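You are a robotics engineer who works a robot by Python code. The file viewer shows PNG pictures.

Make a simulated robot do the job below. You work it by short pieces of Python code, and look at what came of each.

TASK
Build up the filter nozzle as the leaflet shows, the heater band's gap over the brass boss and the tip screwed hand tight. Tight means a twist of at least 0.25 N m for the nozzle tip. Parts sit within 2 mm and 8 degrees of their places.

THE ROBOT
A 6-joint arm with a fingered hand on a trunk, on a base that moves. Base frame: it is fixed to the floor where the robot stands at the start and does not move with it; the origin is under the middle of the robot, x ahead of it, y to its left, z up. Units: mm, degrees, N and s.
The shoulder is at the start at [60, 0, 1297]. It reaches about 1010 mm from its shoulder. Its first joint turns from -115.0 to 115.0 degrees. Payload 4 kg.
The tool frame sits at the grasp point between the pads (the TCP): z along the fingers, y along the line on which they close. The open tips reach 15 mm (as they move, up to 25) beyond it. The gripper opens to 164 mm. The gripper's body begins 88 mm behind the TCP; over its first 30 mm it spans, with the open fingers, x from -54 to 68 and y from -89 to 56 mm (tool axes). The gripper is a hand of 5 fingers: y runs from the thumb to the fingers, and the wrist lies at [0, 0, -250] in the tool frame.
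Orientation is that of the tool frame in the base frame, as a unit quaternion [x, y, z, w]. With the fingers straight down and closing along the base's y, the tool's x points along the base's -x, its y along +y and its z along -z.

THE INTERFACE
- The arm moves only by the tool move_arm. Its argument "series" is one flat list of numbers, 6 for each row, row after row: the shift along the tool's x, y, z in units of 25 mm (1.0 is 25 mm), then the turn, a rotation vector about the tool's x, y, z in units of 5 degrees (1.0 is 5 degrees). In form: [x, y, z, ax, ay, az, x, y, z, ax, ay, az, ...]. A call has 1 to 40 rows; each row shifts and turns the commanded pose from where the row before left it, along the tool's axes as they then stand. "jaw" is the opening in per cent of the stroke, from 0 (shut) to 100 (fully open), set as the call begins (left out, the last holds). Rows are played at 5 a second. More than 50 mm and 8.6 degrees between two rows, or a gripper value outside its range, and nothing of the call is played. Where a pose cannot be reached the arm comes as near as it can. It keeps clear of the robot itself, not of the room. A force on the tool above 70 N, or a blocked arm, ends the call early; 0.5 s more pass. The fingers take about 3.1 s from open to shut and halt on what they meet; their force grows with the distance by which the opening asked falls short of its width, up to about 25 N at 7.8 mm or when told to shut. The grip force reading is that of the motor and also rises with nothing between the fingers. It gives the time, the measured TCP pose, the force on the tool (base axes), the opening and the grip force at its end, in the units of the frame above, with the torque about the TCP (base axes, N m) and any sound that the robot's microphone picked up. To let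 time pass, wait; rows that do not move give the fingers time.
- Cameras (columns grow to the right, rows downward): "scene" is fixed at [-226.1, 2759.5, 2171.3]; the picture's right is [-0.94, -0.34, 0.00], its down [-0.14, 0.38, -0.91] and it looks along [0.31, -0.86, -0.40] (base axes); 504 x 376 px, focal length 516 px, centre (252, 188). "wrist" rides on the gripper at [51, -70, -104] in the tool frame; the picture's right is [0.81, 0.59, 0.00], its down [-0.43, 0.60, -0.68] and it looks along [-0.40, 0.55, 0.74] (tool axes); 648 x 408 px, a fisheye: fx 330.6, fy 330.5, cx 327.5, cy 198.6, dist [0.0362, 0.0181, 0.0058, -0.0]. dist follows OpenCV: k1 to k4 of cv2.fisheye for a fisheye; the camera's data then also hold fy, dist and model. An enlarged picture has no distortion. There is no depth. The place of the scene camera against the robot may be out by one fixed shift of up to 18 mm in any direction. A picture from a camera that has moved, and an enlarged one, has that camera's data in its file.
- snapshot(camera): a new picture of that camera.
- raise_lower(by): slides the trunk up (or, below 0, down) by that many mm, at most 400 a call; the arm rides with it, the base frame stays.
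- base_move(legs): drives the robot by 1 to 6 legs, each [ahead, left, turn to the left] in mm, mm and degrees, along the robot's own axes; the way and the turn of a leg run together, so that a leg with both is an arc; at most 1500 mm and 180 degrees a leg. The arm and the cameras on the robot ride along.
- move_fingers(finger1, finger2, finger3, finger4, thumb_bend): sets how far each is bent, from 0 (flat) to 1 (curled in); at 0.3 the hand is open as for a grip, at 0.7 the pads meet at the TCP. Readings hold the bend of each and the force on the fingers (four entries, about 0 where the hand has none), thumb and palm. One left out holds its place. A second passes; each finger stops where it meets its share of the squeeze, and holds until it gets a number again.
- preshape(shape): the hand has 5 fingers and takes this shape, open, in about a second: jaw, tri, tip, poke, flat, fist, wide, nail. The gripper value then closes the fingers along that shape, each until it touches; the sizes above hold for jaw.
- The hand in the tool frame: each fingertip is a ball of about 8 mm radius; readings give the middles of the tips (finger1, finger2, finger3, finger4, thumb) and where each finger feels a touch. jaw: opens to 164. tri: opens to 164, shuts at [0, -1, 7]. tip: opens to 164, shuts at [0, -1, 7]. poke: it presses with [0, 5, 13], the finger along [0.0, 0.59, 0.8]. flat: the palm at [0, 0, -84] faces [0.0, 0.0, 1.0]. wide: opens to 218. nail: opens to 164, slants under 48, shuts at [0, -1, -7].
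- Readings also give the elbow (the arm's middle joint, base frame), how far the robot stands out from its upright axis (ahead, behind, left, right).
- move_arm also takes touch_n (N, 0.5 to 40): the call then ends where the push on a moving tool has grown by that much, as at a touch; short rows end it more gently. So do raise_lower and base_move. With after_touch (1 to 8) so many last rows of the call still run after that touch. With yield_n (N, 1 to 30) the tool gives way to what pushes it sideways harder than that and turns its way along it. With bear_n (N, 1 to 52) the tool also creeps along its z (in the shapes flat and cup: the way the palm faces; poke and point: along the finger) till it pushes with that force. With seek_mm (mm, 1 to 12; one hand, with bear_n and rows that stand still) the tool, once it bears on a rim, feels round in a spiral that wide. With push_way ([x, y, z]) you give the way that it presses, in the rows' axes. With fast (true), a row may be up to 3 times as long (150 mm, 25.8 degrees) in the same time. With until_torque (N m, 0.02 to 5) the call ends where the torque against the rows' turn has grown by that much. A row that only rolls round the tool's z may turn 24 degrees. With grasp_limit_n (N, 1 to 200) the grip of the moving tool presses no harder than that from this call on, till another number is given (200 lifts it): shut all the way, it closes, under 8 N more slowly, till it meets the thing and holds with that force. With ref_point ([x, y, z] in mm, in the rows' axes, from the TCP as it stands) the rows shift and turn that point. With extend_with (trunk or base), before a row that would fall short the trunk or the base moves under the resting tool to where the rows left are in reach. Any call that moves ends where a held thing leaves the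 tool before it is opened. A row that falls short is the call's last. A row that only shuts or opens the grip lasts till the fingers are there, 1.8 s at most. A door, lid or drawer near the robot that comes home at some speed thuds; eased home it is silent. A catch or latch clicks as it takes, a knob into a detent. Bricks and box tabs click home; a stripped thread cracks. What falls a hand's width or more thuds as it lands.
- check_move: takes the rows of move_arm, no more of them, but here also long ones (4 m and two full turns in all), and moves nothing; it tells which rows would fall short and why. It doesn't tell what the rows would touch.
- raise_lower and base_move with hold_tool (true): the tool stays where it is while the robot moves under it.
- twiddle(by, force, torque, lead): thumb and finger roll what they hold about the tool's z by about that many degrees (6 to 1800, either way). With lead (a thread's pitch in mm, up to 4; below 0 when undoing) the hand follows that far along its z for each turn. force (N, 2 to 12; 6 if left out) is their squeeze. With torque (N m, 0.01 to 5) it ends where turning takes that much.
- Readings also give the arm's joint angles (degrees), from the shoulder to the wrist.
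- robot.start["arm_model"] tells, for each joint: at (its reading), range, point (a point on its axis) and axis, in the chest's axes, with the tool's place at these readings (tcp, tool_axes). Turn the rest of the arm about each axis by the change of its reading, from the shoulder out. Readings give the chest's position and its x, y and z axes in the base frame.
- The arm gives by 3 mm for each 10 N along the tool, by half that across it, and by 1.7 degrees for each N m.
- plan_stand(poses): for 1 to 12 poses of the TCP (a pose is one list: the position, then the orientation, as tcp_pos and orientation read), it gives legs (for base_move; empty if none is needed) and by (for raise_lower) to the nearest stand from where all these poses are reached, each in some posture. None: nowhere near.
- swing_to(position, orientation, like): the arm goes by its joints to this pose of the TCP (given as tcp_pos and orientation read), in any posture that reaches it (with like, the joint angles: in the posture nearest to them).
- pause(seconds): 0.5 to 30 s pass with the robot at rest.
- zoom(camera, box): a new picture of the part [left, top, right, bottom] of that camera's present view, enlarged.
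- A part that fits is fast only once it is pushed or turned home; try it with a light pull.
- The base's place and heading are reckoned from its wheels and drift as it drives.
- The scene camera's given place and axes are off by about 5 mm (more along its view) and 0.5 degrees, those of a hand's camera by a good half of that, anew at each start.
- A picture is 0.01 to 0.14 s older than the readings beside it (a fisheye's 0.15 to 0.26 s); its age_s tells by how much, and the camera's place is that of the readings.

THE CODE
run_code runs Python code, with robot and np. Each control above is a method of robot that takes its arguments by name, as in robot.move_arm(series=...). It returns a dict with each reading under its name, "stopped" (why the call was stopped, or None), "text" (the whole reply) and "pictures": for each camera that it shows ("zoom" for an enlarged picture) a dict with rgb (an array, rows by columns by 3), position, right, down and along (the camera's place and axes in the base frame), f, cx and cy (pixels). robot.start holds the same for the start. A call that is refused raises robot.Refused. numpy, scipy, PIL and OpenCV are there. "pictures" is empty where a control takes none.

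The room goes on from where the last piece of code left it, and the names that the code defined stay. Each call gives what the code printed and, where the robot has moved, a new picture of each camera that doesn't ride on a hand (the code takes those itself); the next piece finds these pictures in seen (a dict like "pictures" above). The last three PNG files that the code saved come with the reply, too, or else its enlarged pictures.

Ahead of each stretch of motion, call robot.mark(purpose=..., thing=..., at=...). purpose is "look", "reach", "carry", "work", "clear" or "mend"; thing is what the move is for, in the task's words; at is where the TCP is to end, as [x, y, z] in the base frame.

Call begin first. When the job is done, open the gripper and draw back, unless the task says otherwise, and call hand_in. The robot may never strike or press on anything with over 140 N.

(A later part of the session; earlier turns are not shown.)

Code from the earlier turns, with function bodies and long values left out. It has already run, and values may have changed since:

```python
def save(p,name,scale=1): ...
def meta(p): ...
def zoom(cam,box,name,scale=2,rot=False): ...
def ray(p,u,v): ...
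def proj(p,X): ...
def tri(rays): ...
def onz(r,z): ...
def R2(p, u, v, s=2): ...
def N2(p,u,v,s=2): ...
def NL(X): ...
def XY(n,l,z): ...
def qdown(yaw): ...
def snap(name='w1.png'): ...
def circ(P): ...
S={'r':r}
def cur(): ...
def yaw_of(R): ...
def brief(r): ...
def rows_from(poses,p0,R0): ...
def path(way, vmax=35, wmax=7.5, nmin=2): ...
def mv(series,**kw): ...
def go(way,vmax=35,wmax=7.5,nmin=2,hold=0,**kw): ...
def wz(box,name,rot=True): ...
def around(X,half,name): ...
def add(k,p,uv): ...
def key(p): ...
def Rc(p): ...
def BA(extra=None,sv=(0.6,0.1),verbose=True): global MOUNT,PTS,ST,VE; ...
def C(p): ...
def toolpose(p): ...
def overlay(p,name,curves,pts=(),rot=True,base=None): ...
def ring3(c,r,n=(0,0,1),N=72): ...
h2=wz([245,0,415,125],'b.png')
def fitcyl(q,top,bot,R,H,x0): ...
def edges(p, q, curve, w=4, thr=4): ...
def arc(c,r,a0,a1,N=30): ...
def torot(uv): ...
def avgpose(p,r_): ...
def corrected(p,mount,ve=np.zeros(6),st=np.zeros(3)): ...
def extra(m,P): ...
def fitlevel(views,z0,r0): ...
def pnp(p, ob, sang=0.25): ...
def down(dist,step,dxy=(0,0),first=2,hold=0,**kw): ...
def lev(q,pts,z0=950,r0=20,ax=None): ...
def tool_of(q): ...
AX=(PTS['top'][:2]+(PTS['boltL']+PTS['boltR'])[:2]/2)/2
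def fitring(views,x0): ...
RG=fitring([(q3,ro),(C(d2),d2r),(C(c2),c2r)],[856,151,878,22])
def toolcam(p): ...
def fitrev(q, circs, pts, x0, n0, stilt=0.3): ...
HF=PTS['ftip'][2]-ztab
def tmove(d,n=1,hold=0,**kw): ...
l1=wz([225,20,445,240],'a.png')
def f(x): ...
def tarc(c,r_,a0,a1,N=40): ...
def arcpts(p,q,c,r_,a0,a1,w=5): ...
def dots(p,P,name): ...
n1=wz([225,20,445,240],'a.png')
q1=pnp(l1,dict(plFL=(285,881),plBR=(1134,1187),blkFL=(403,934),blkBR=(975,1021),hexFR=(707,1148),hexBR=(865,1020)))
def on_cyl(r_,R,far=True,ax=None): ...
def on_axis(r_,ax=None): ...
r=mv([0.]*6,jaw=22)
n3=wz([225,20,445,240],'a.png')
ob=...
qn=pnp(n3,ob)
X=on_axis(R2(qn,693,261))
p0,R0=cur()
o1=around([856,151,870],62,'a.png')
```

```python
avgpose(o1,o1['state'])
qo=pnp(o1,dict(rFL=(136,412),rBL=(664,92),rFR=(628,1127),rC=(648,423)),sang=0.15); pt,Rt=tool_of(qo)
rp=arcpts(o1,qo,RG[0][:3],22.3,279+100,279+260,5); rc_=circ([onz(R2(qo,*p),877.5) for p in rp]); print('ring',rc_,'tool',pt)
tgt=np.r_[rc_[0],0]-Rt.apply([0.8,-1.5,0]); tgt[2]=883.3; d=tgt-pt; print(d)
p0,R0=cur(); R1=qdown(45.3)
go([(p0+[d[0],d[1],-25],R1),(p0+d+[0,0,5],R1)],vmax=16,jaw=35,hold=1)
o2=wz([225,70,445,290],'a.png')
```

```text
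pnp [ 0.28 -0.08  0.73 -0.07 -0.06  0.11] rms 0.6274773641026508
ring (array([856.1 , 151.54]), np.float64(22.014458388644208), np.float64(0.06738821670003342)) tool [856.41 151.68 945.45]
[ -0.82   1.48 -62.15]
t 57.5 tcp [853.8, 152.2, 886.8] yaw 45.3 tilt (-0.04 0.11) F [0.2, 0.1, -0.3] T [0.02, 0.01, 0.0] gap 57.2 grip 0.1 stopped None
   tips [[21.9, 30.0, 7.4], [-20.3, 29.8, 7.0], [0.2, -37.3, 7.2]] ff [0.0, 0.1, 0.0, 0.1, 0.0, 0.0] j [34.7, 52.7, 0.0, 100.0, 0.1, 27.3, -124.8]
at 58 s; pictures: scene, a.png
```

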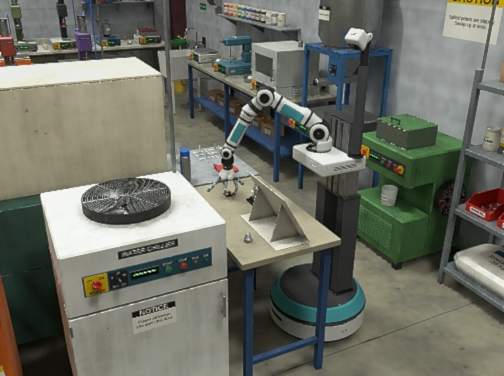

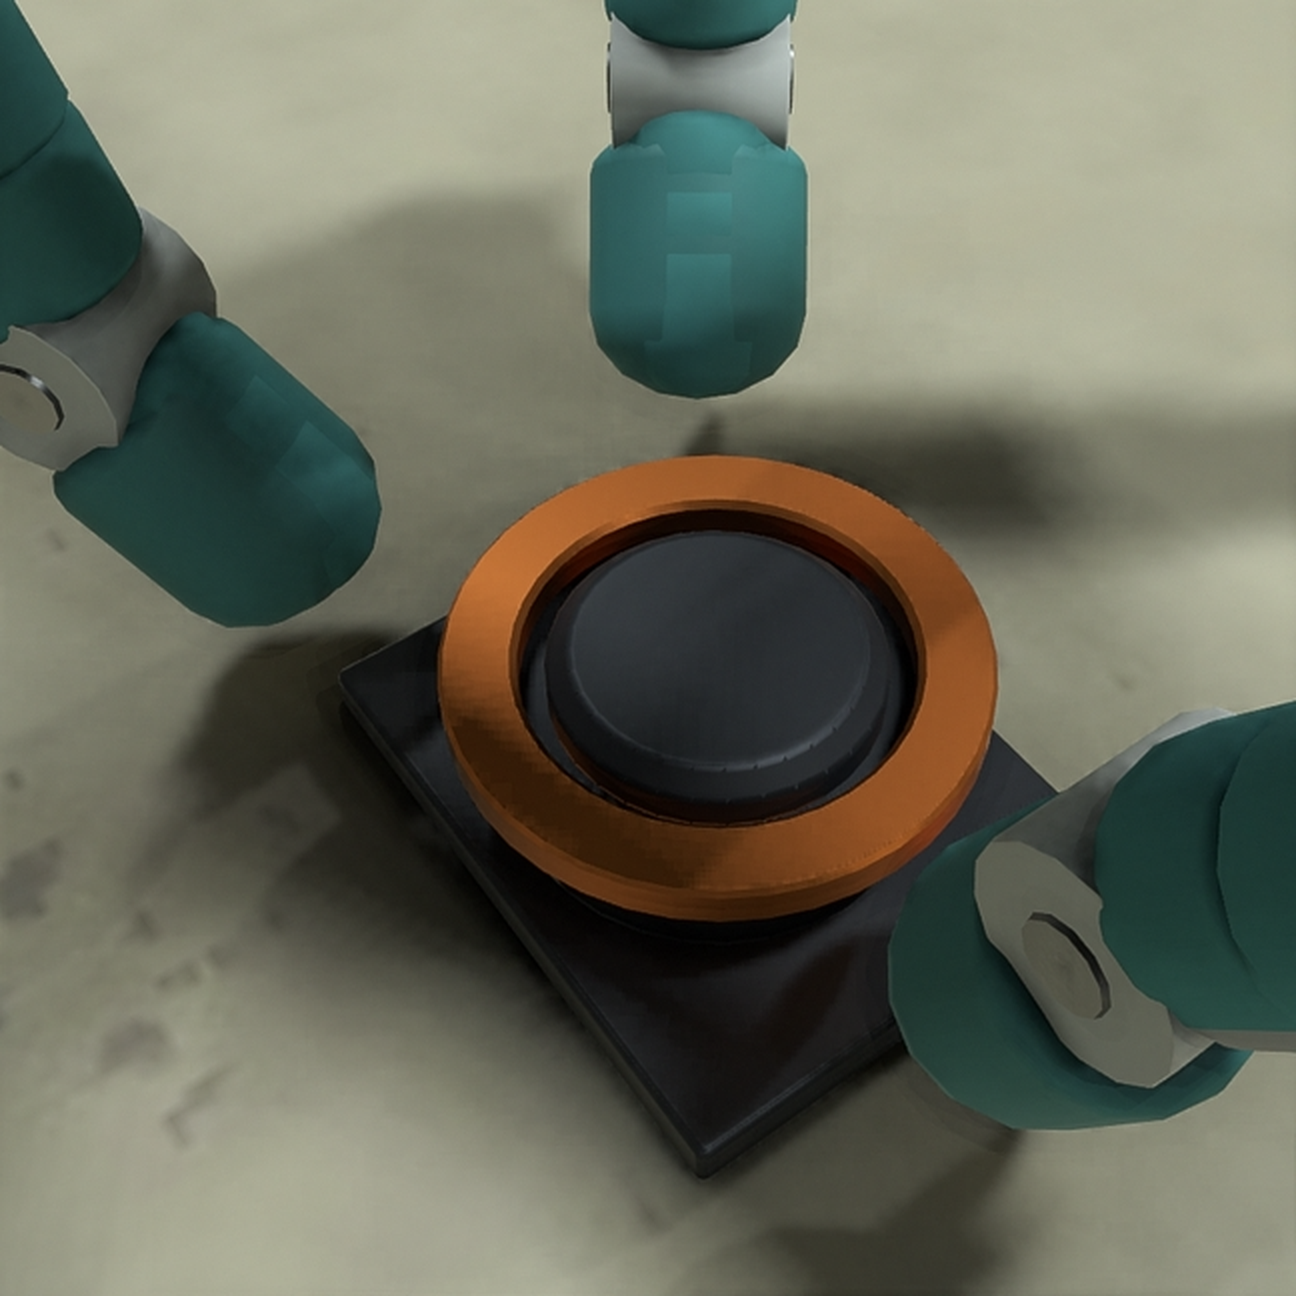

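```python
def farcs(p,q,c,r_,a0,a1,w=5,N=50): return torot(edges(p,q,arc(c,r_,a0,a1,N),w=w,thr=3))
qt=toolcam(o2)
man=[(440,680),(490,545),(600,478),(715,455),(860,487),(965,580),(997,680)]
for z in (8,10,12): print(z,circ([onz(R2(qt,*p),z) for p in man]))
c0=circ([onz(R2(qt,*p),10) for p in man])
o2r=farcs(o2,qt,np.r_[c0[0],10],c0[1],126-85,126+85,3)
for z in (8,10,12): print(z,circ([onz(R2(qt,*p),z) for p in o2r]))
avgpose(o2,o2['state'])
qo=pnp(o2,dict(rFL=(340,677),rFR=(703,1158),rC=(721,643)),sang=0.12); pt,Rt=tool_of(qo); print(pt,Rt.inv().apply(np.r_[rc_[0],877.5]-pt))
```

```text
8 (array([ 1.48, -4.36]), np.float64(21.620851697388854), np.float64(0.14467990422893928))
10 (array([ 0.51, -3.09]), np.float64(22.013858547582476), np.float64(0.14730978182317614))
12 (array([-0.46, -1.83]), np.float64(22.406865397776105), np.float64(0.14993965941741616))
8 (array([ 1.41, -4.37]), np.float64(21.598528272277523), np.float64(0.04552089285804507))
10 (array([ 0.44, -3.11]), np.float64(21.991129344793602), np.float64(0.04634833587326601))
12 (array([-0.53, -1.85]), np.float64(22.383730417309668), np.float64(0.047175778888487764))
pnp [-0.26  0.26  0.96  0.02  0.01  0.06] rms 0.9770404097090818
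[854.17 153.43 888.02] [-0.   -2.72 10.52]
at 58 s; pictures: none, as the robot has not moved
```

```python
r=tmove([-0.6,-1.4,4.6],n=2,touch_n=3)
r=mv([0.]*6,jaw=0,grasp_limit_n=9); print(r.get('touch'))
o3=wz([225,70,445,290],'a.png')
```

```text
t 58.3 tcp [855.2, 152.6, 882.7] yaw 45.3 tilt (-0.04 0.11) F [0.0, -0.5, 0.0] T [0.0, 0.0, -0.01] gap 57.2 grip 0.0 stopped None
   tips [[21.9, 30.0, 7.4], [-20.3, 29.8, 7.0], [0.2, -37.3, 7.2]] ff [0.1, 0.1, 0.1, 0.0, 0.0, 0.0] j [34.8, 53.5, 0.0, 99.4, 0.1, 27.1, -125.0]
t 59.8 tcp [855.6, 151.6, 881.9] yaw 45.3 tilt (-0.04 0.11) F [1.2, -1.1, 0.8] T [-0.06, -0.02, -0.02] gap 38.9 grip 8.2 stopped None
   tips [[14.2, 19.0, 5.8], [-14.0, 18.9, 4.2], [0.3, -22.9, 4.9]] ff [0.1, 2.3, 1.3, 0.0, 4.5, 0.0] j [34.8, 53.5, 0.0, 99.3, 0.0, 27.1, -125.0]
[None, [11.3, 14.8, 6.2], [-9.7, 13.5, 5.9], None, [0.5, -17.9, 6.6]]
at 60 s; pictures: scene, a.png
```

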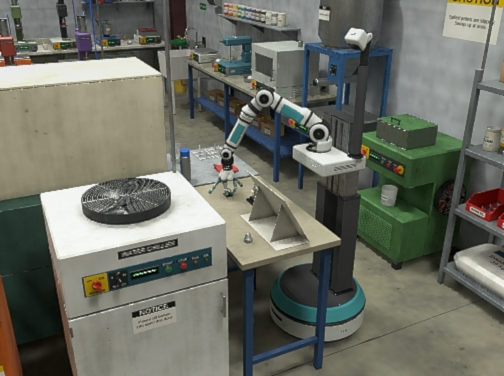

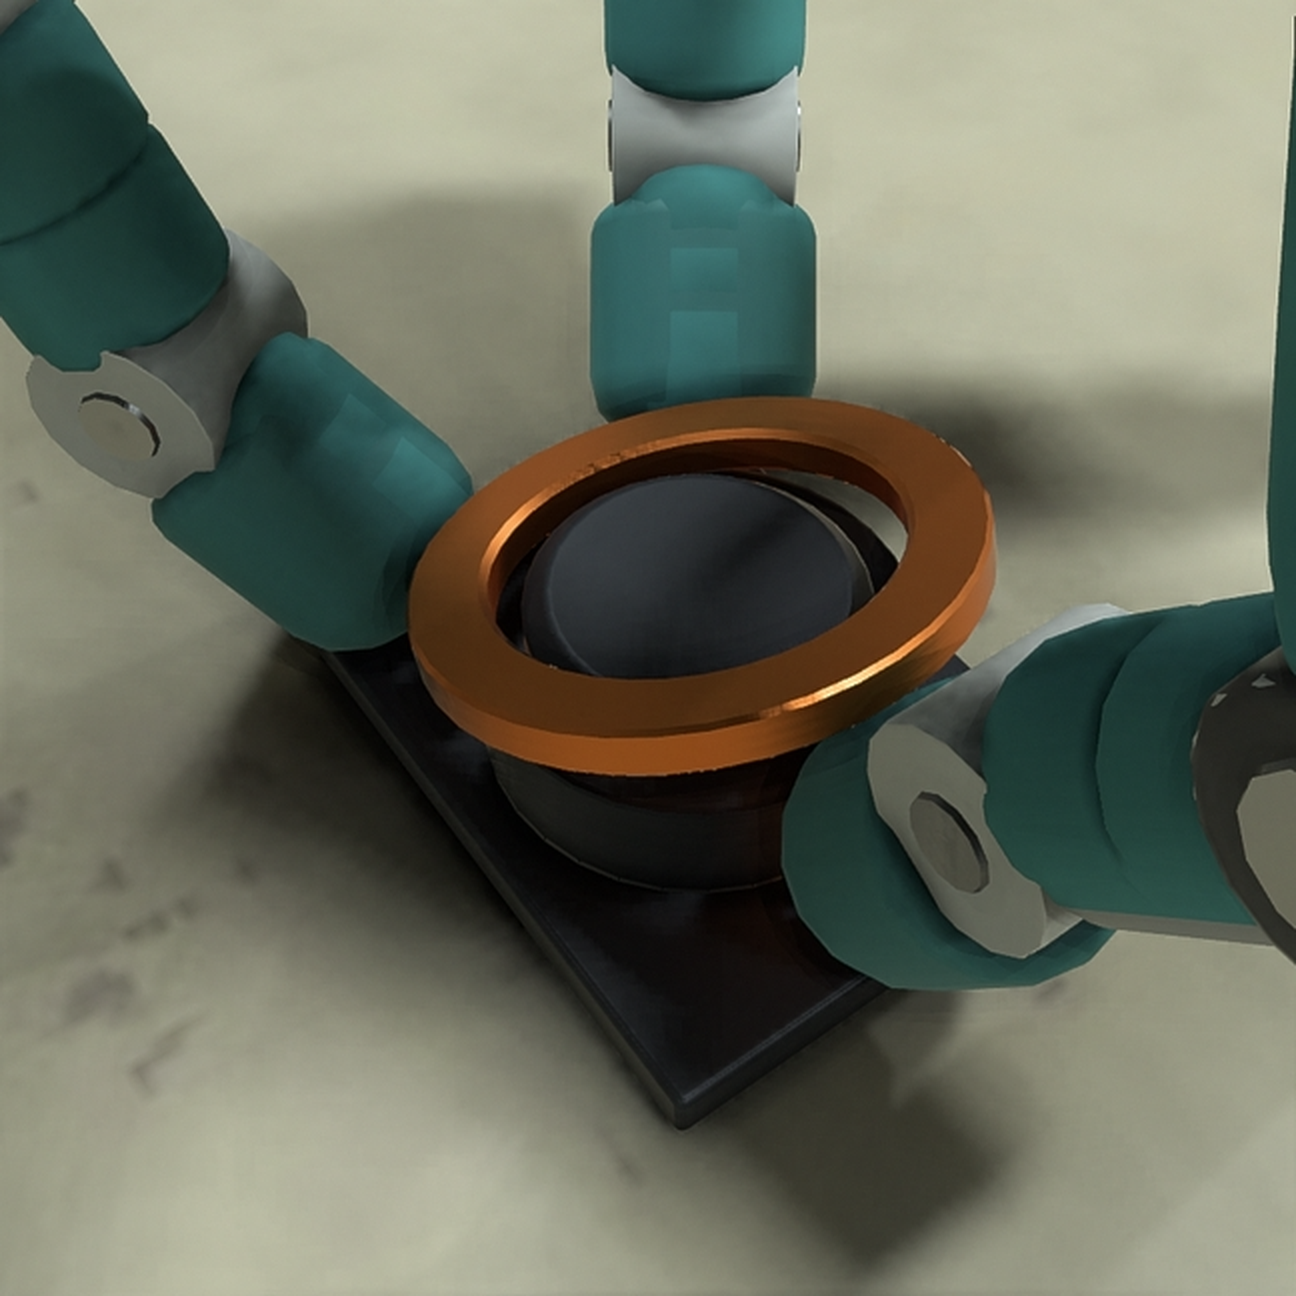

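```python
qt=toolcam(o3)
top=[(410,610),(440,522),(540,450),(660,406),(770,396),(900,420),(985,495),(960,595),(850,675),(720,722),(600,730),(480,700)]
c,n,e=fitrev(qt,[(0,22.0,top)],[],[0,0,0],[0,0,-1],stilt=30); print('ring top centre',c,'normal',n,e)
post=[(548,605),(590,520),(700,476),(810,515),(851,590)]
for z in (2,4,6): print(z,circ([onz(R2(qt,*p),z) for p in post]))
qq=toolcam(o2); print('post R ref',circ([onz(R2(qq,*p),9.5) for p in [(571,655),(620,565),(720,532),(830,570),(870,660),(820,742),(720,768),(620,738)]]))
pb=[(495,770),(550,845),(630,882),(700,890),(770,882)]
for z in (17,20,23): print('post foot',z,circ([onz(R2(qt,*p),z) for p in pb]))
print(S['r']['bend'])
```

```text
ring top centre [ 0.99 -0.36 -1.06] normal [-0.01  0.3  -0.95] 0.16255302953595158
2 (array([ 1.63, -2.24]), np.float64(11.497913166881771), np.float64(0.22790298497438793))
4 (array([ 0.61, -0.87]), np.float64(11.718967660731337), np.float64(0.2322845608533455))
6 (array([-0.41,  0.51]), np.float64(11.940022154580907), np.float64(0.2366661367322982))
post R ref (array([ 0.02, -2.9 ]), np.float64(11.940997874938116), np.float64(0.10041516384292055))
post foot 17 (array([ 1.92, -2.25]), np.float64(17.37026294601572), np.float64(0.08692167431692632))
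post foot 20 (array([ 0.59, -0.44]), np.float64(17.808066230518396), np.float64(0.0891124640953365))
post foot 23 (array([-0.75,  1.36]), np.float64(18.24586951502111), np.float64(0.09130325387374437))
[0.12, 0.63, 0.63, 0.16, 0.61]
at 60 s; pictures: none, as the robot has not moved
```

```python
robot.mark(purpose='mend',thing='copper ring',at=[855,152,885.5])
r=mv([0.]*6,jaw=34)
r=tmove([0,0,-3.3])
o4=wz([225,70,445,290],'a.png')
```

```text
t 61.5 tcp [853.6, 152.1, 883.0] yaw 45.3 tilt (-0.04 0.11) F [-0.1, 0.2, -0.2] T [0.0, 0.01, 0.01] gap 56.7 grip 0.1 stopped None
   tips [[21.4, 28.4, 5.7], [-21.2, 29.1, 6.5], [-0.1, -36.1, 6.5]] ff [0.1, 0.0, 0.0, 0.1, 0.0, 0.0] j [34.8, 53.4, 0.0, 99.4, 0.0, 27.1, -124.9]
t 62.2 tcp [854.9, 153.2, 887.1] yaw 45.3 tilt (-0.04 0.11) F [-0.5, -0.8, 0.0] T [-0.01, 0.04, -0.02] gap 56.7 grip 0.1 stopped None
   tips [[21.4, 28.4, 5.7], [-21.2, 29.1, 6.5], [-0.1, -36.1, 6.5]] ff [0.1, 0.1, 0.0, 0.0, 0.0, 0.1] j [34.8, 52.9, 0.0, 99.6, 0.0, 27.4, -124.9]
at 62 s; pictures: scene, a.png
```

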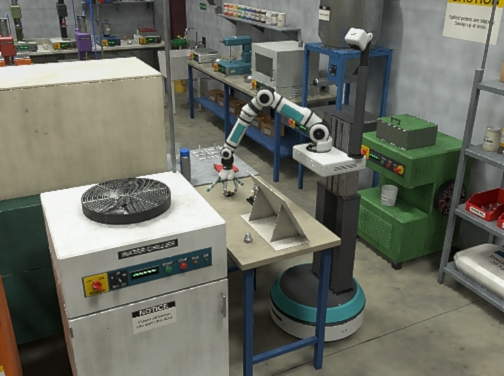

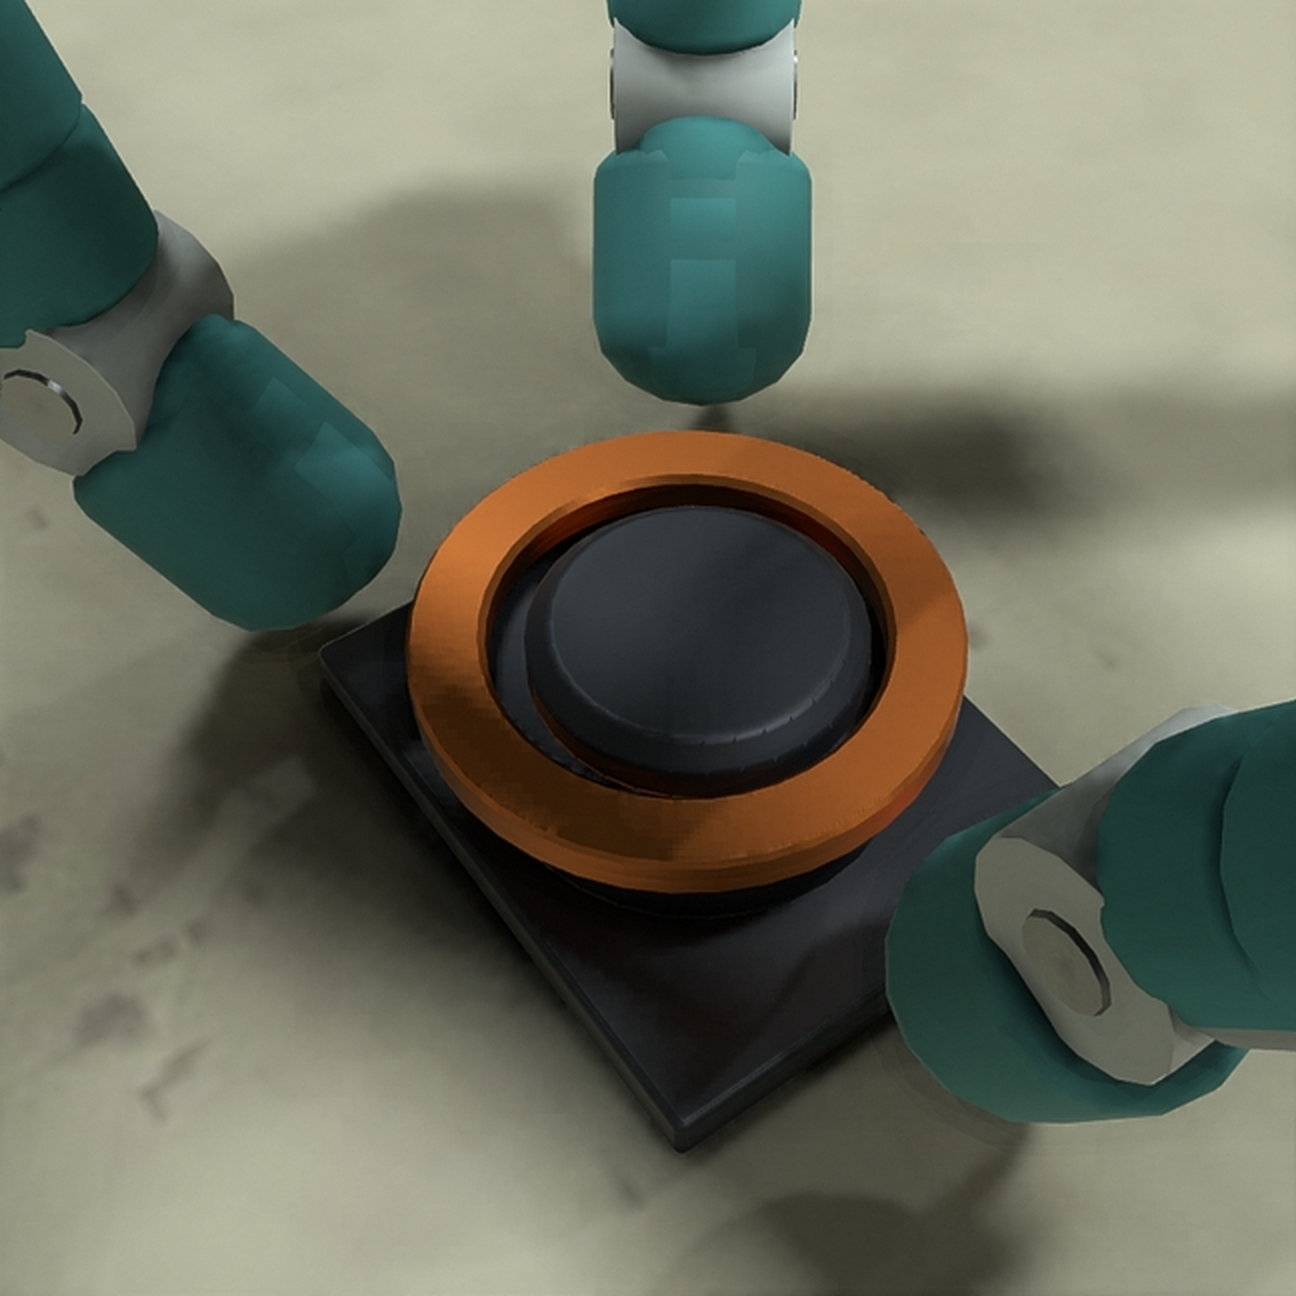

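```python
qt=toolcam(o4)
man=[(407,650),(455,525),(570,455),(690,430),(830,462),(935,555),(967,655)]
c0=circ([onz(R2(qt,*p),9) for p in man]); pr=farcs(o4,qt,np.r_[c0[0],9],c0[1],126-85,126+85,3)
for z in (8,9,10): print(z,circ([onz(R2(qt,*p),z) for p in pr]))
r=mv([0.]*6,jaw=0,grasp_limit_n=4); print(r.get('touch'))
o5=wz([225,70,445,290],'a.png')
```

```text
8 (array([ 1.76, -0.74]), np.float64(21.92699729286076), np.float64(0.05066081290060899))
9 (array([ 1.28, -0.08]), np.float64(22.126283154973958), np.float64(0.05112124912174005))
10 (array([0.8 , 0.59]), np.float64(22.32556901708715), np.float64(0.05158168534286891))
t 63.5 tcp [855.1, 153.3, 887.0] yaw 45.3 tilt (-0.04 0.11) F [-0.3, 0.3, -1.0] T [-0.03, 0.01, 0.01] gap 40.1 grip 2.7 stopped None
   tips [[15.5, 21.8, 6.9], [-15.7, 21.7, 7.1], [0.8, -29.3, 6.7]] ff [0.0, 2.2, 1.6, 0.0, 3.4, 0.0] j [34.8, 52.9, 0.0, 99.6, 0.0, 27.4, -124.9]
[None, [13.4, 17.6, 6.3], [-12.8, 16.1, 6.8], None, [0.6, -23.0, 6.8]]
at 64 s; pictures: scene, a.png
```

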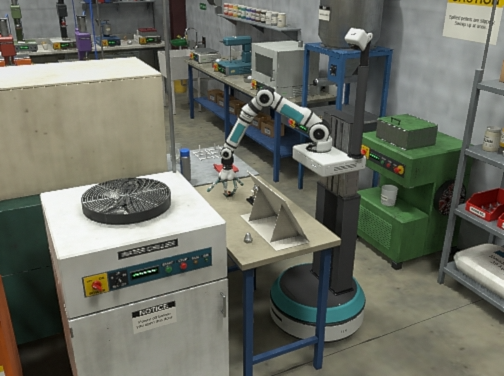

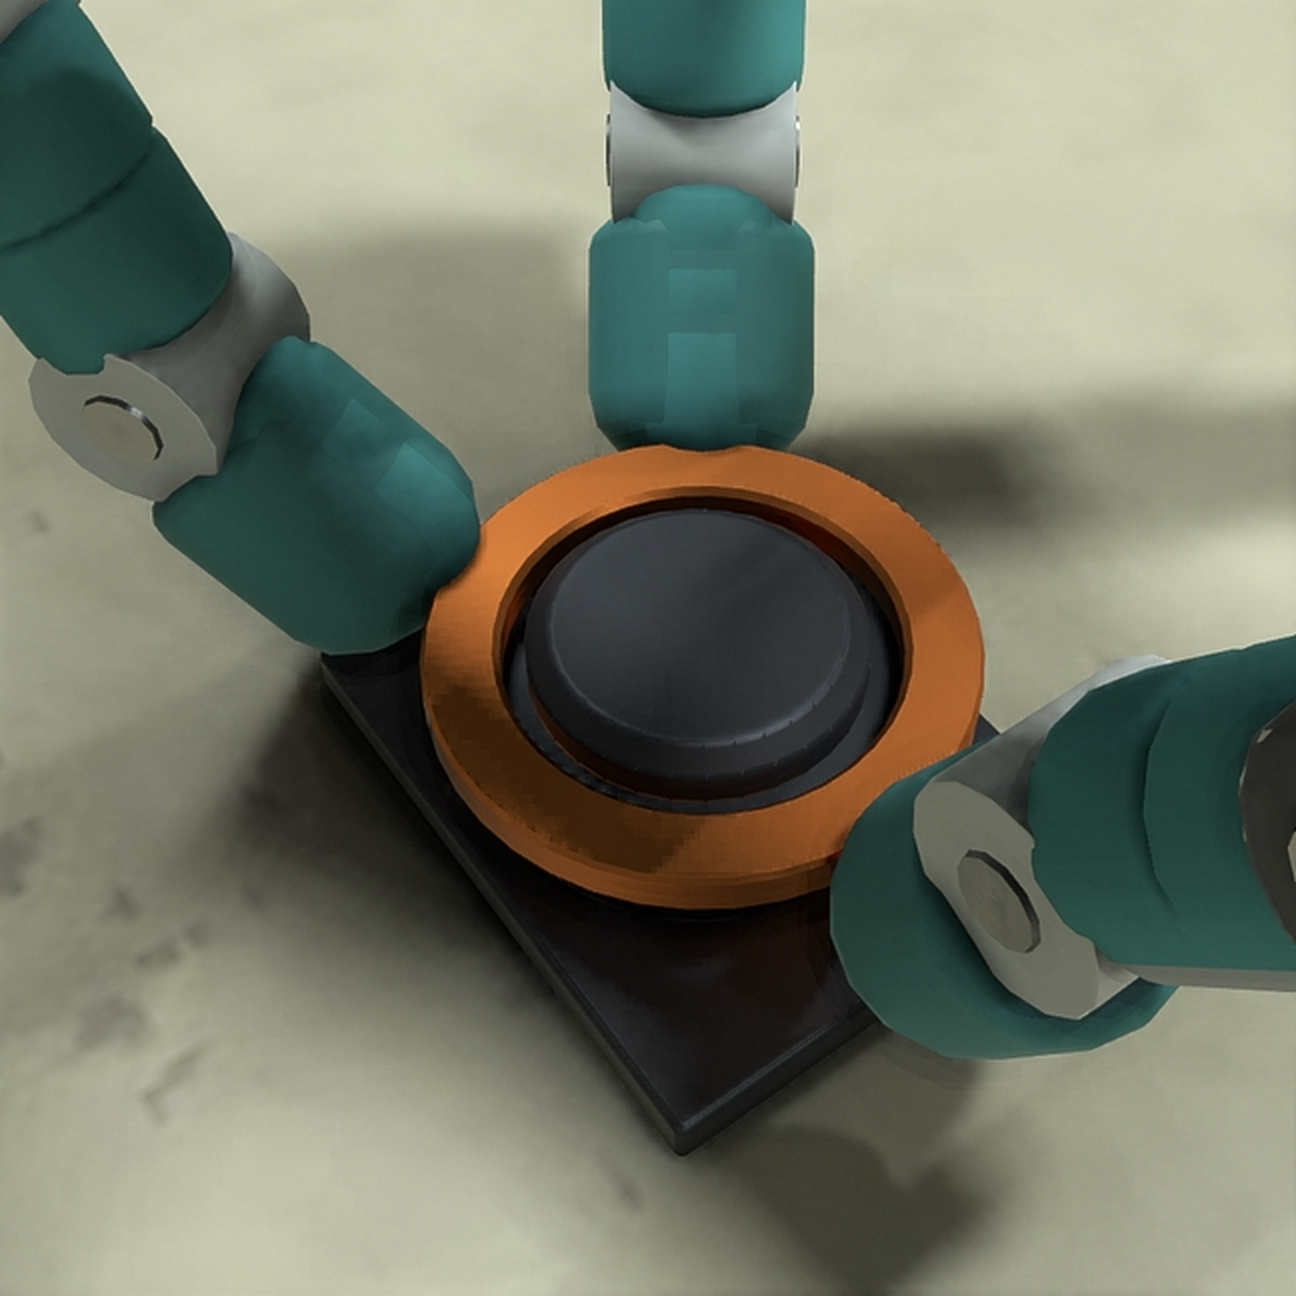

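```python
robot.mark(purpose='carry',thing='copper ring',at=[657,194,970])
r=mv([0,0,-3/25,0,0,0, 0,0,-6/25,0,0,0, 0,0,-8/25,0,0,0, 0,0,-8/25,0,0,0]); print(r.get('touch'))
o6=wz([225,70,445,290],'a.png')
```

```text
t 64.8 tcp [855.3, 153.5, 910.5] yaw 45.3 tilt (-0.04 0.11) F [-0.7, 1.0, 0.1] T [0.0, -0.01, 0.02] gap 41.4 grip 3.3 stopped None
   tips [[16.4, 21.7, 6.5], [-15.7, 21.6, 6.1], [-0.2, -28.8, 5.6]] ff [0.0, 2.5, 1.7, 0.1, 4.0, 0.0] j [34.6, 49.8, 0.0, 100.8, 0.0, 29.3, -124.8]
[None, [12.1, 17.4, 6.1], [-12.9, 15.7, 5.6], None, [0.5, -22.9, 6.0]]
at 65 s; pictures: scene, a.png
```

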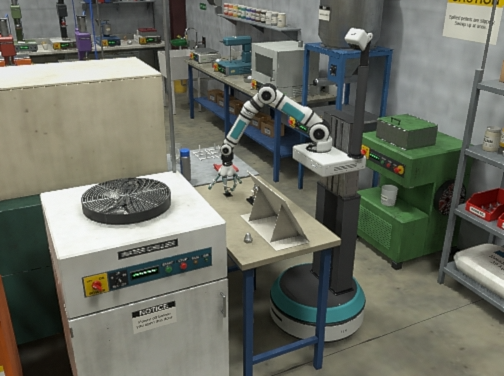

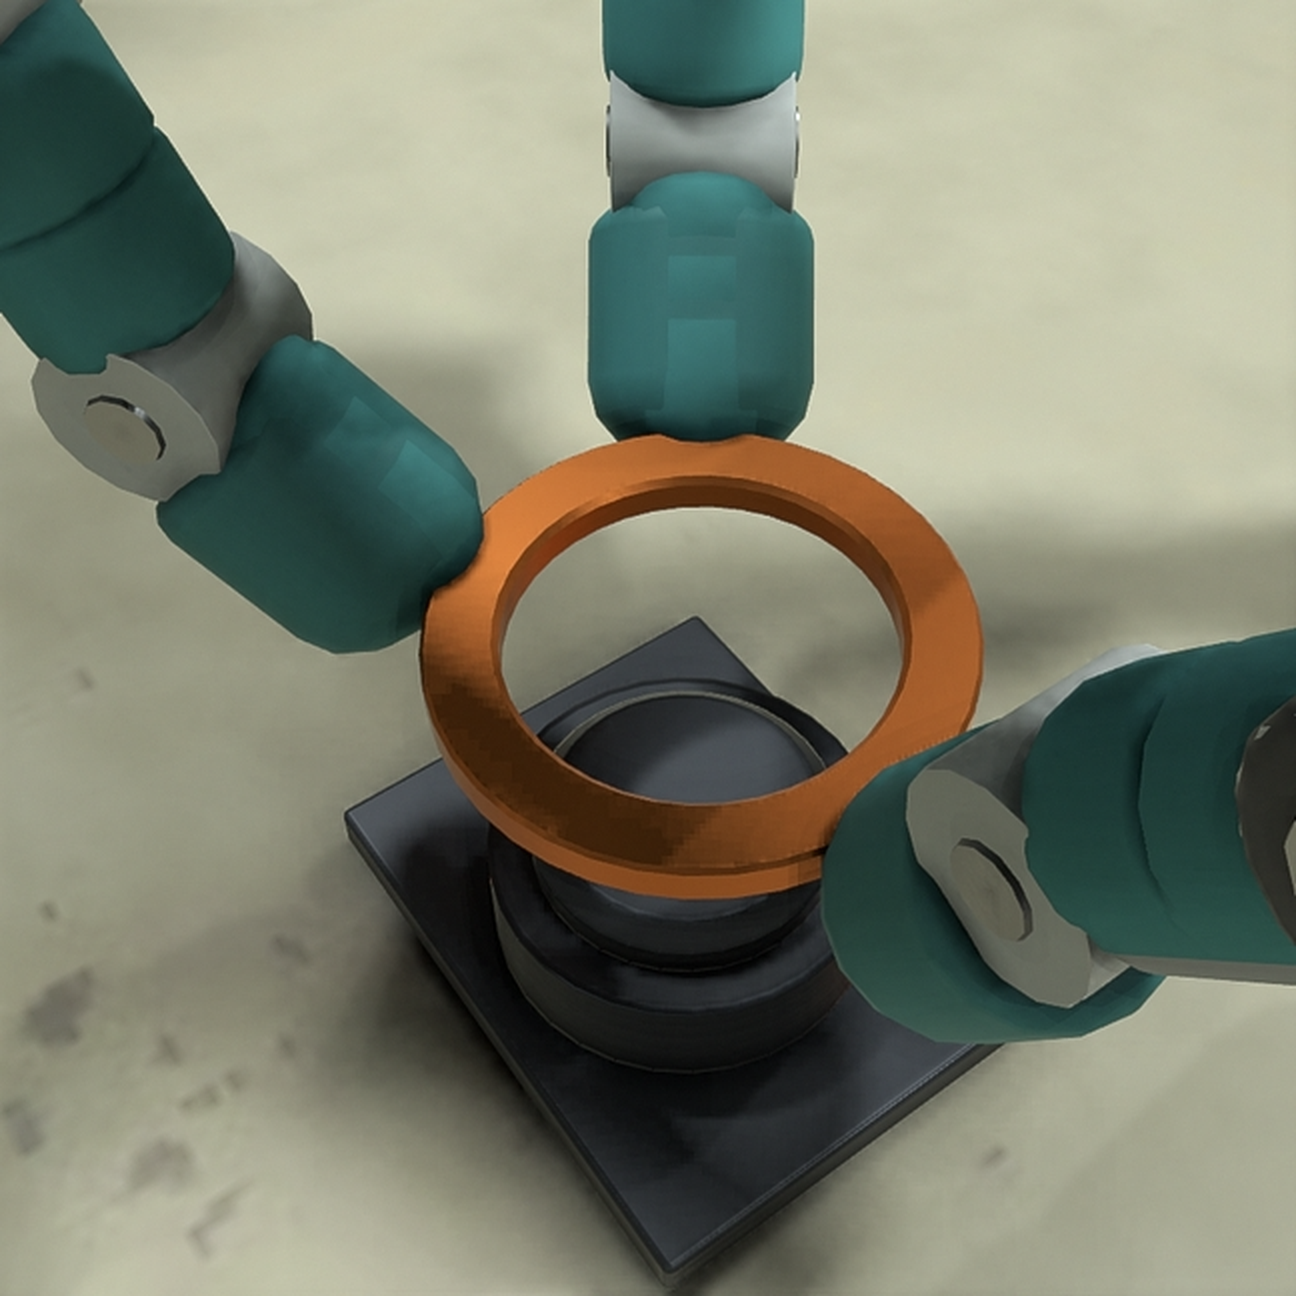

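```python
p0,R0=cur(); R1=qdown(45.3)
go([(p0+[-20,4,70],R1),([760,173,1040],R1),([672,190.5,1042],R1),([657.5,194,1030],R1),([657.5,194,1000],R1)],vmax=18,hold=2)
print(S['r'].get('touch'))
p1_=wz([225,40,445,260],'a.png'); p2_=wz([255,100,405,250],'b.png')
```

```text
t 69.7 tcp [658.3, 195.1, 1001.0] yaw 45.3 tilt (0.00 0.00) F [0.6, 0.6, -0.6] T [-0.01, 0.03, 0.04] gap 41.6 grip 4.5 stopped None
   tips [[16.4, 21.7, 6.5], [-15.7, 21.6, 6.1], [-0.2, -28.8, 5.6]] ff [0.1, 2.3, 2.0, 0.0, 3.6, 0.1] j [22.0, 21.1, 0.0, 137.2, 0.0, 21.7, -112.1]
[None, [13.3, 17.4, 6.5], [-13.7, 15.9, 6.2], None, [0.9, -23.5, 6.1]]
at 70 s; pictures: scene, a.png, b.png
```

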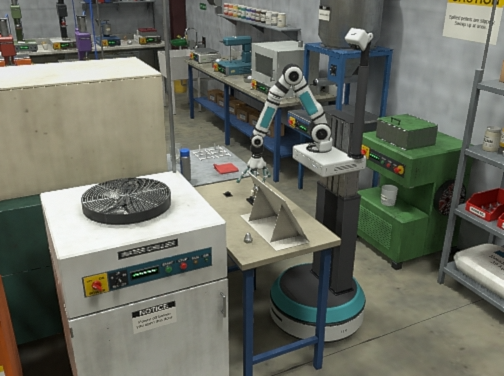

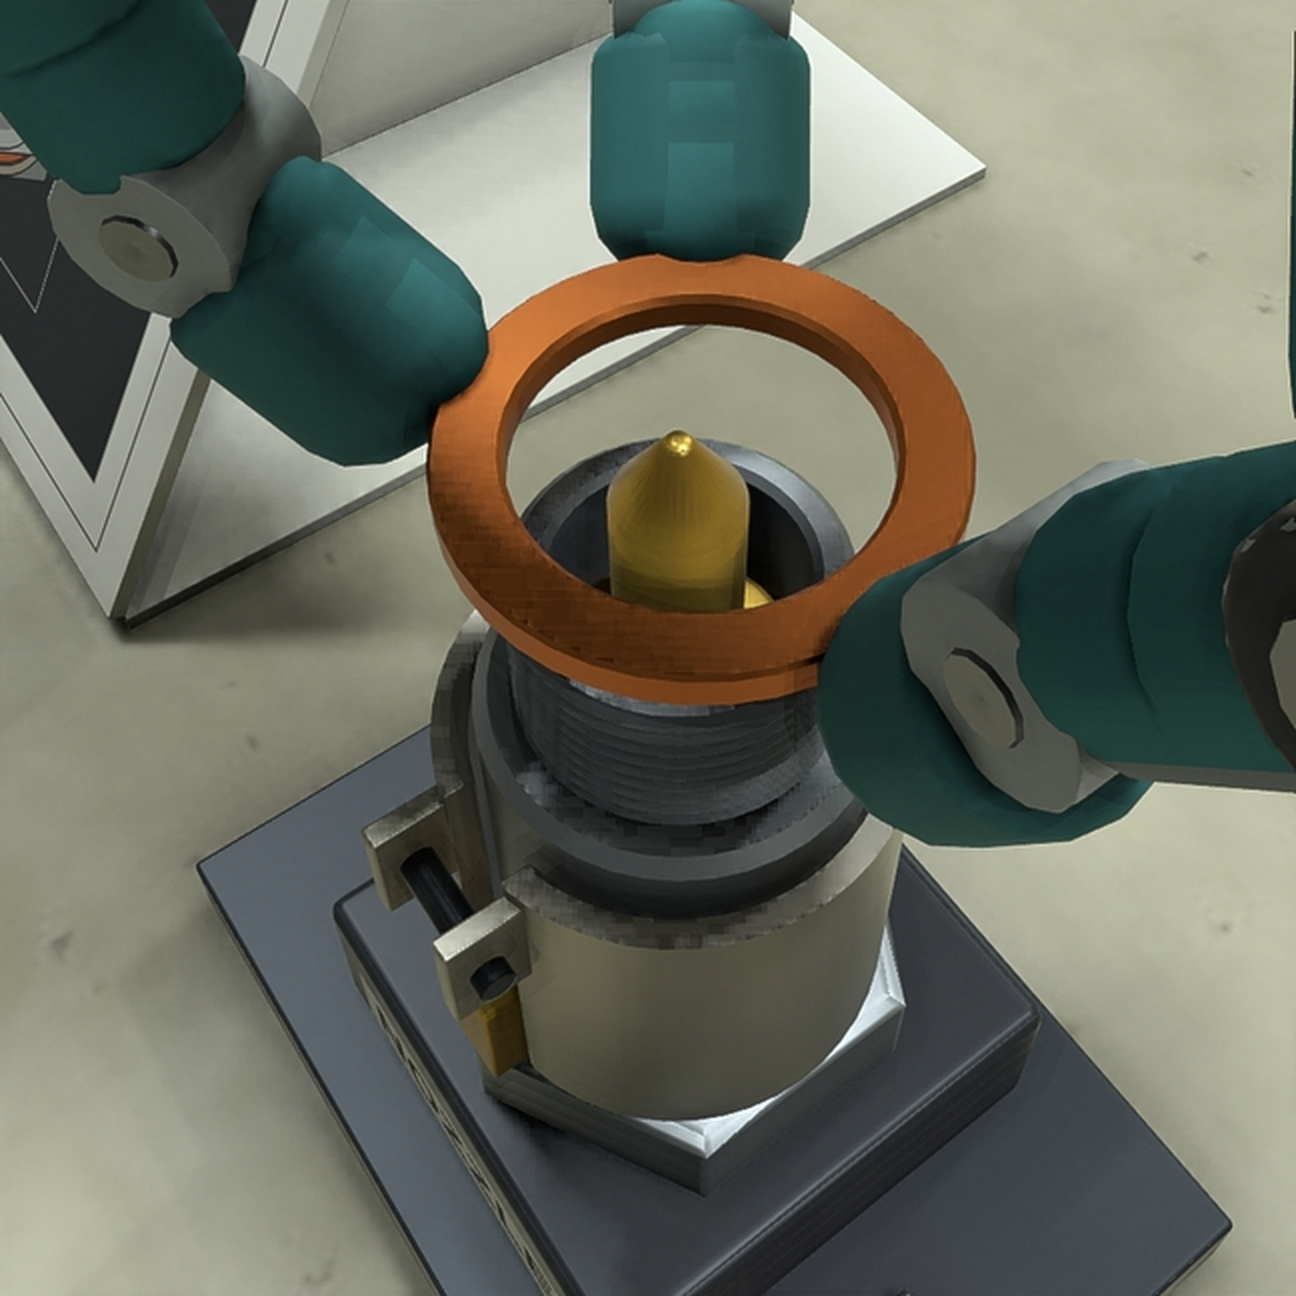

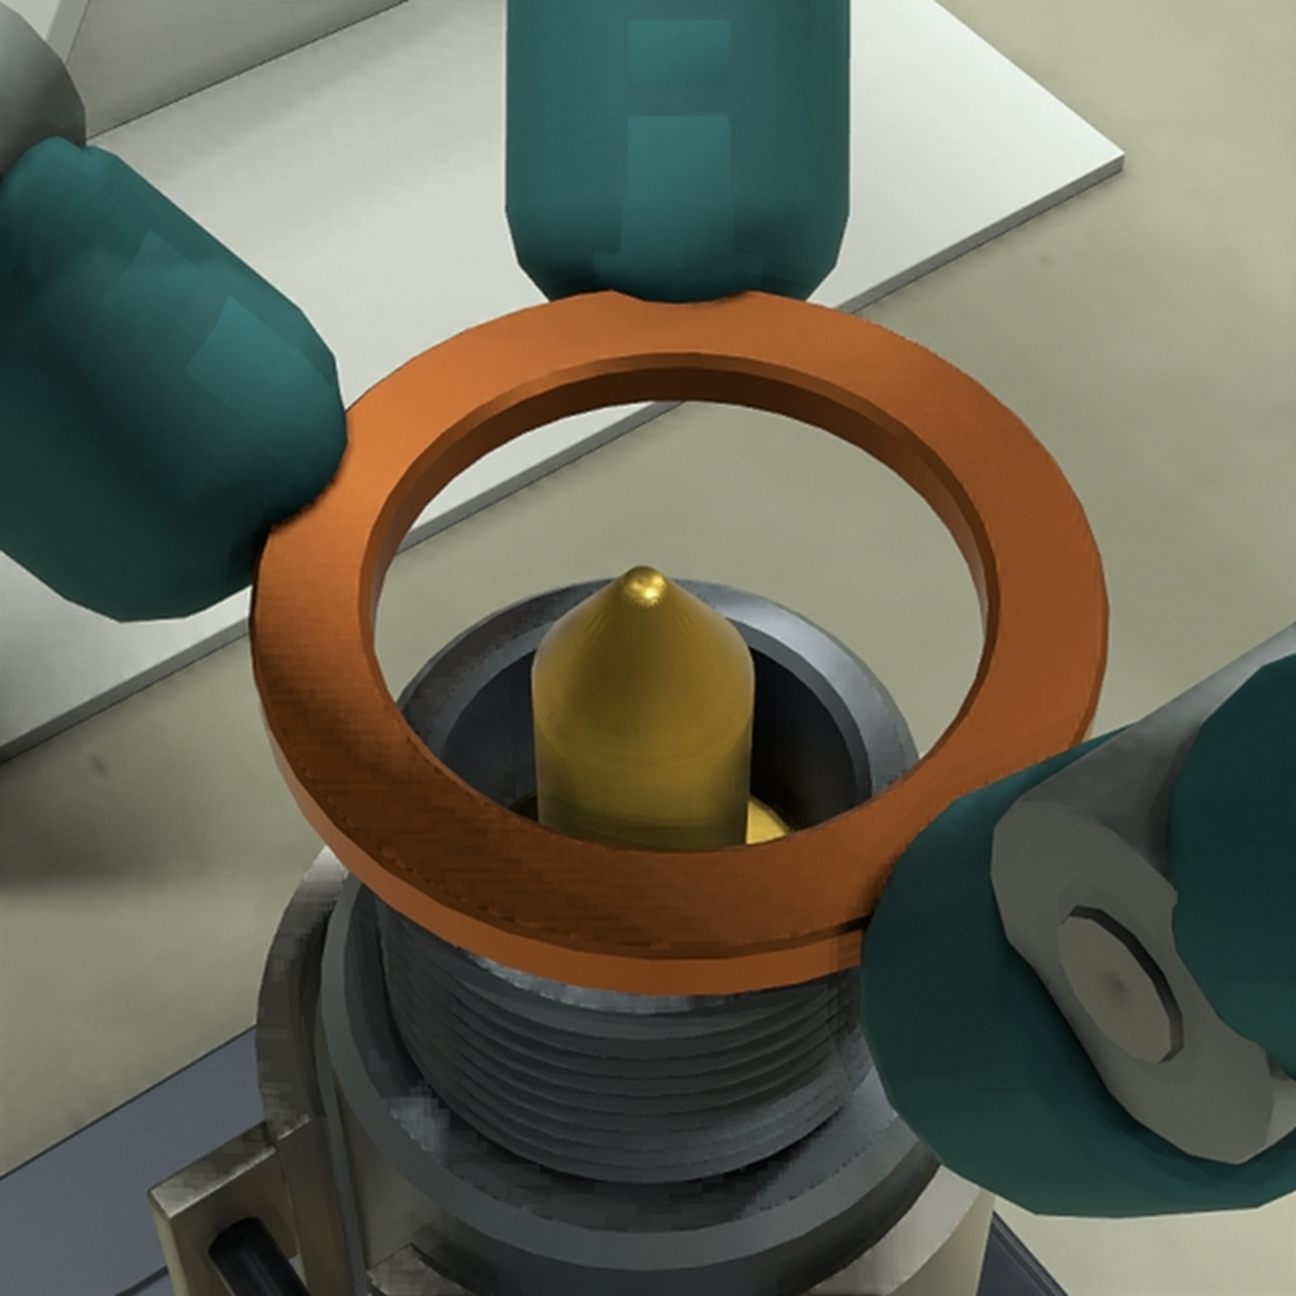

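```python
avgpose(p1_,p1_['state'])
ob=dict(plFL=(197,865),plBR=(1232,1224),blkFL=(333,909),blkBR=(1040,1017),hexFR=(706,1155),hexBR=(904,1005))
qp=pnp(p1_,ob); pt,Rt=tool_of(qp); print('tool',pt)
qt=toolcam(p2_)
hole_far=[(385,585),(440,497),(560,424),(680,401),(800,422),(910,490),(972,580)]
hole_near=[(385,690),(450,778),(560,835),(680,852),(800,830),(910,772),(975,685)]
c0=circ([onz(R2(qt,*p),11.5) for p in hole_far]); c1_=circ([onz(R2(qt,*p),8.8) for p in hole_near])
hf=farcs(p2_,qt,np.r_[c0[0],11.5],c0[1],126-70,126+70,3)
outer_=[(1108,620),(1090,525),(1020,425),(900,337),(560,297),(450,338),(370,395)]
for z in (7.5,8.5,9.5): print(z,'outer',circ([onz(R2(qt,*p),z) for p in outer_+[(251,620)]]),'far hole',circ([onz(R2(qt,*p),z+3) for p in hf]),'near hole',circ([onz(R2(qt,*p),z+0.3) for p in hole_near]))
for cT in ([0.9,-1.2,8.5],):
    X=pt+Rt.apply(cT); print(X,X[:2]-AX)
```

```text
pnp [ 0.46 -0.18 -1.03 -0.18 -0.08 -0.04] rms 0.4836490554433277
tool [ 659.31  195.26 1000.17]
7.5 outer (array([ 1.26, -1.89]), np.float64(21.95888325478326), np.float64(0.1572773962159753)) far hole (array([ 1.23, -1.88]), np.float64(15.88304500156495), np.float64(0.022933787972963967)) near hole (array([ 1.41, -1.84]), np.float64(16.109254642216573), np.float64(0.08582427714855888))
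8.5 outer (array([ 0.77, -1.24]), np.float64(22.15936998844484), np.float64(0.15871335409599585)) far hole (array([ 0.75, -1.24]), np.float64(16.024192667122776), np.float64(0.02313759339153903)) near hole (array([ 0.92, -1.18]), np.float64(16.255931945953368), np.float64(0.0866057207253641))
9.5 outer (array([ 0.28, -0.58]), np.float64(22.35985672210645), np.float64(0.16014931197601304)) far hole (array([ 0.27, -0.6 ]), np.float64(16.16534033268058), np.float64(0.02334139881011425)) near hole (array([ 0.43, -0.53]), np.float64(16.402609249690155), np.float64(0.08738716430217101))
[659.55 193.77 991.68] [1.53 0.73]
at 70 s; pictures: none, as the robot has not moved
```

```python
r=down(11.5,4,(-1.5,-0.7),first=1,hold=1)
p3_=wz([225,40,445,260],'a.png'); p4_=wz([255,100,405,250],'b.png')
```

```text
t 70.7 tcp [655.0, 195.3, 987.9] yaw 45.3 tilt (0.00 0.00) F [0.1, 0.0, -0.4] T [0.02, 0.02, -0.04] gap 41.6 grip 3.8 stopped None
   tips [[16.4, 21.7, 6.5], [-15.7, 21.6, 6.1], [-0.2, -28.8, 5.6]] ff [0.0, 2.4, 1.9, 0.0, 3.6, 0.0] j [22.0, 23.1, 0.0, 137.3, 0.0, 19.6, -112.1]
at 71 s; pictures: scene, a.png, b.png
```

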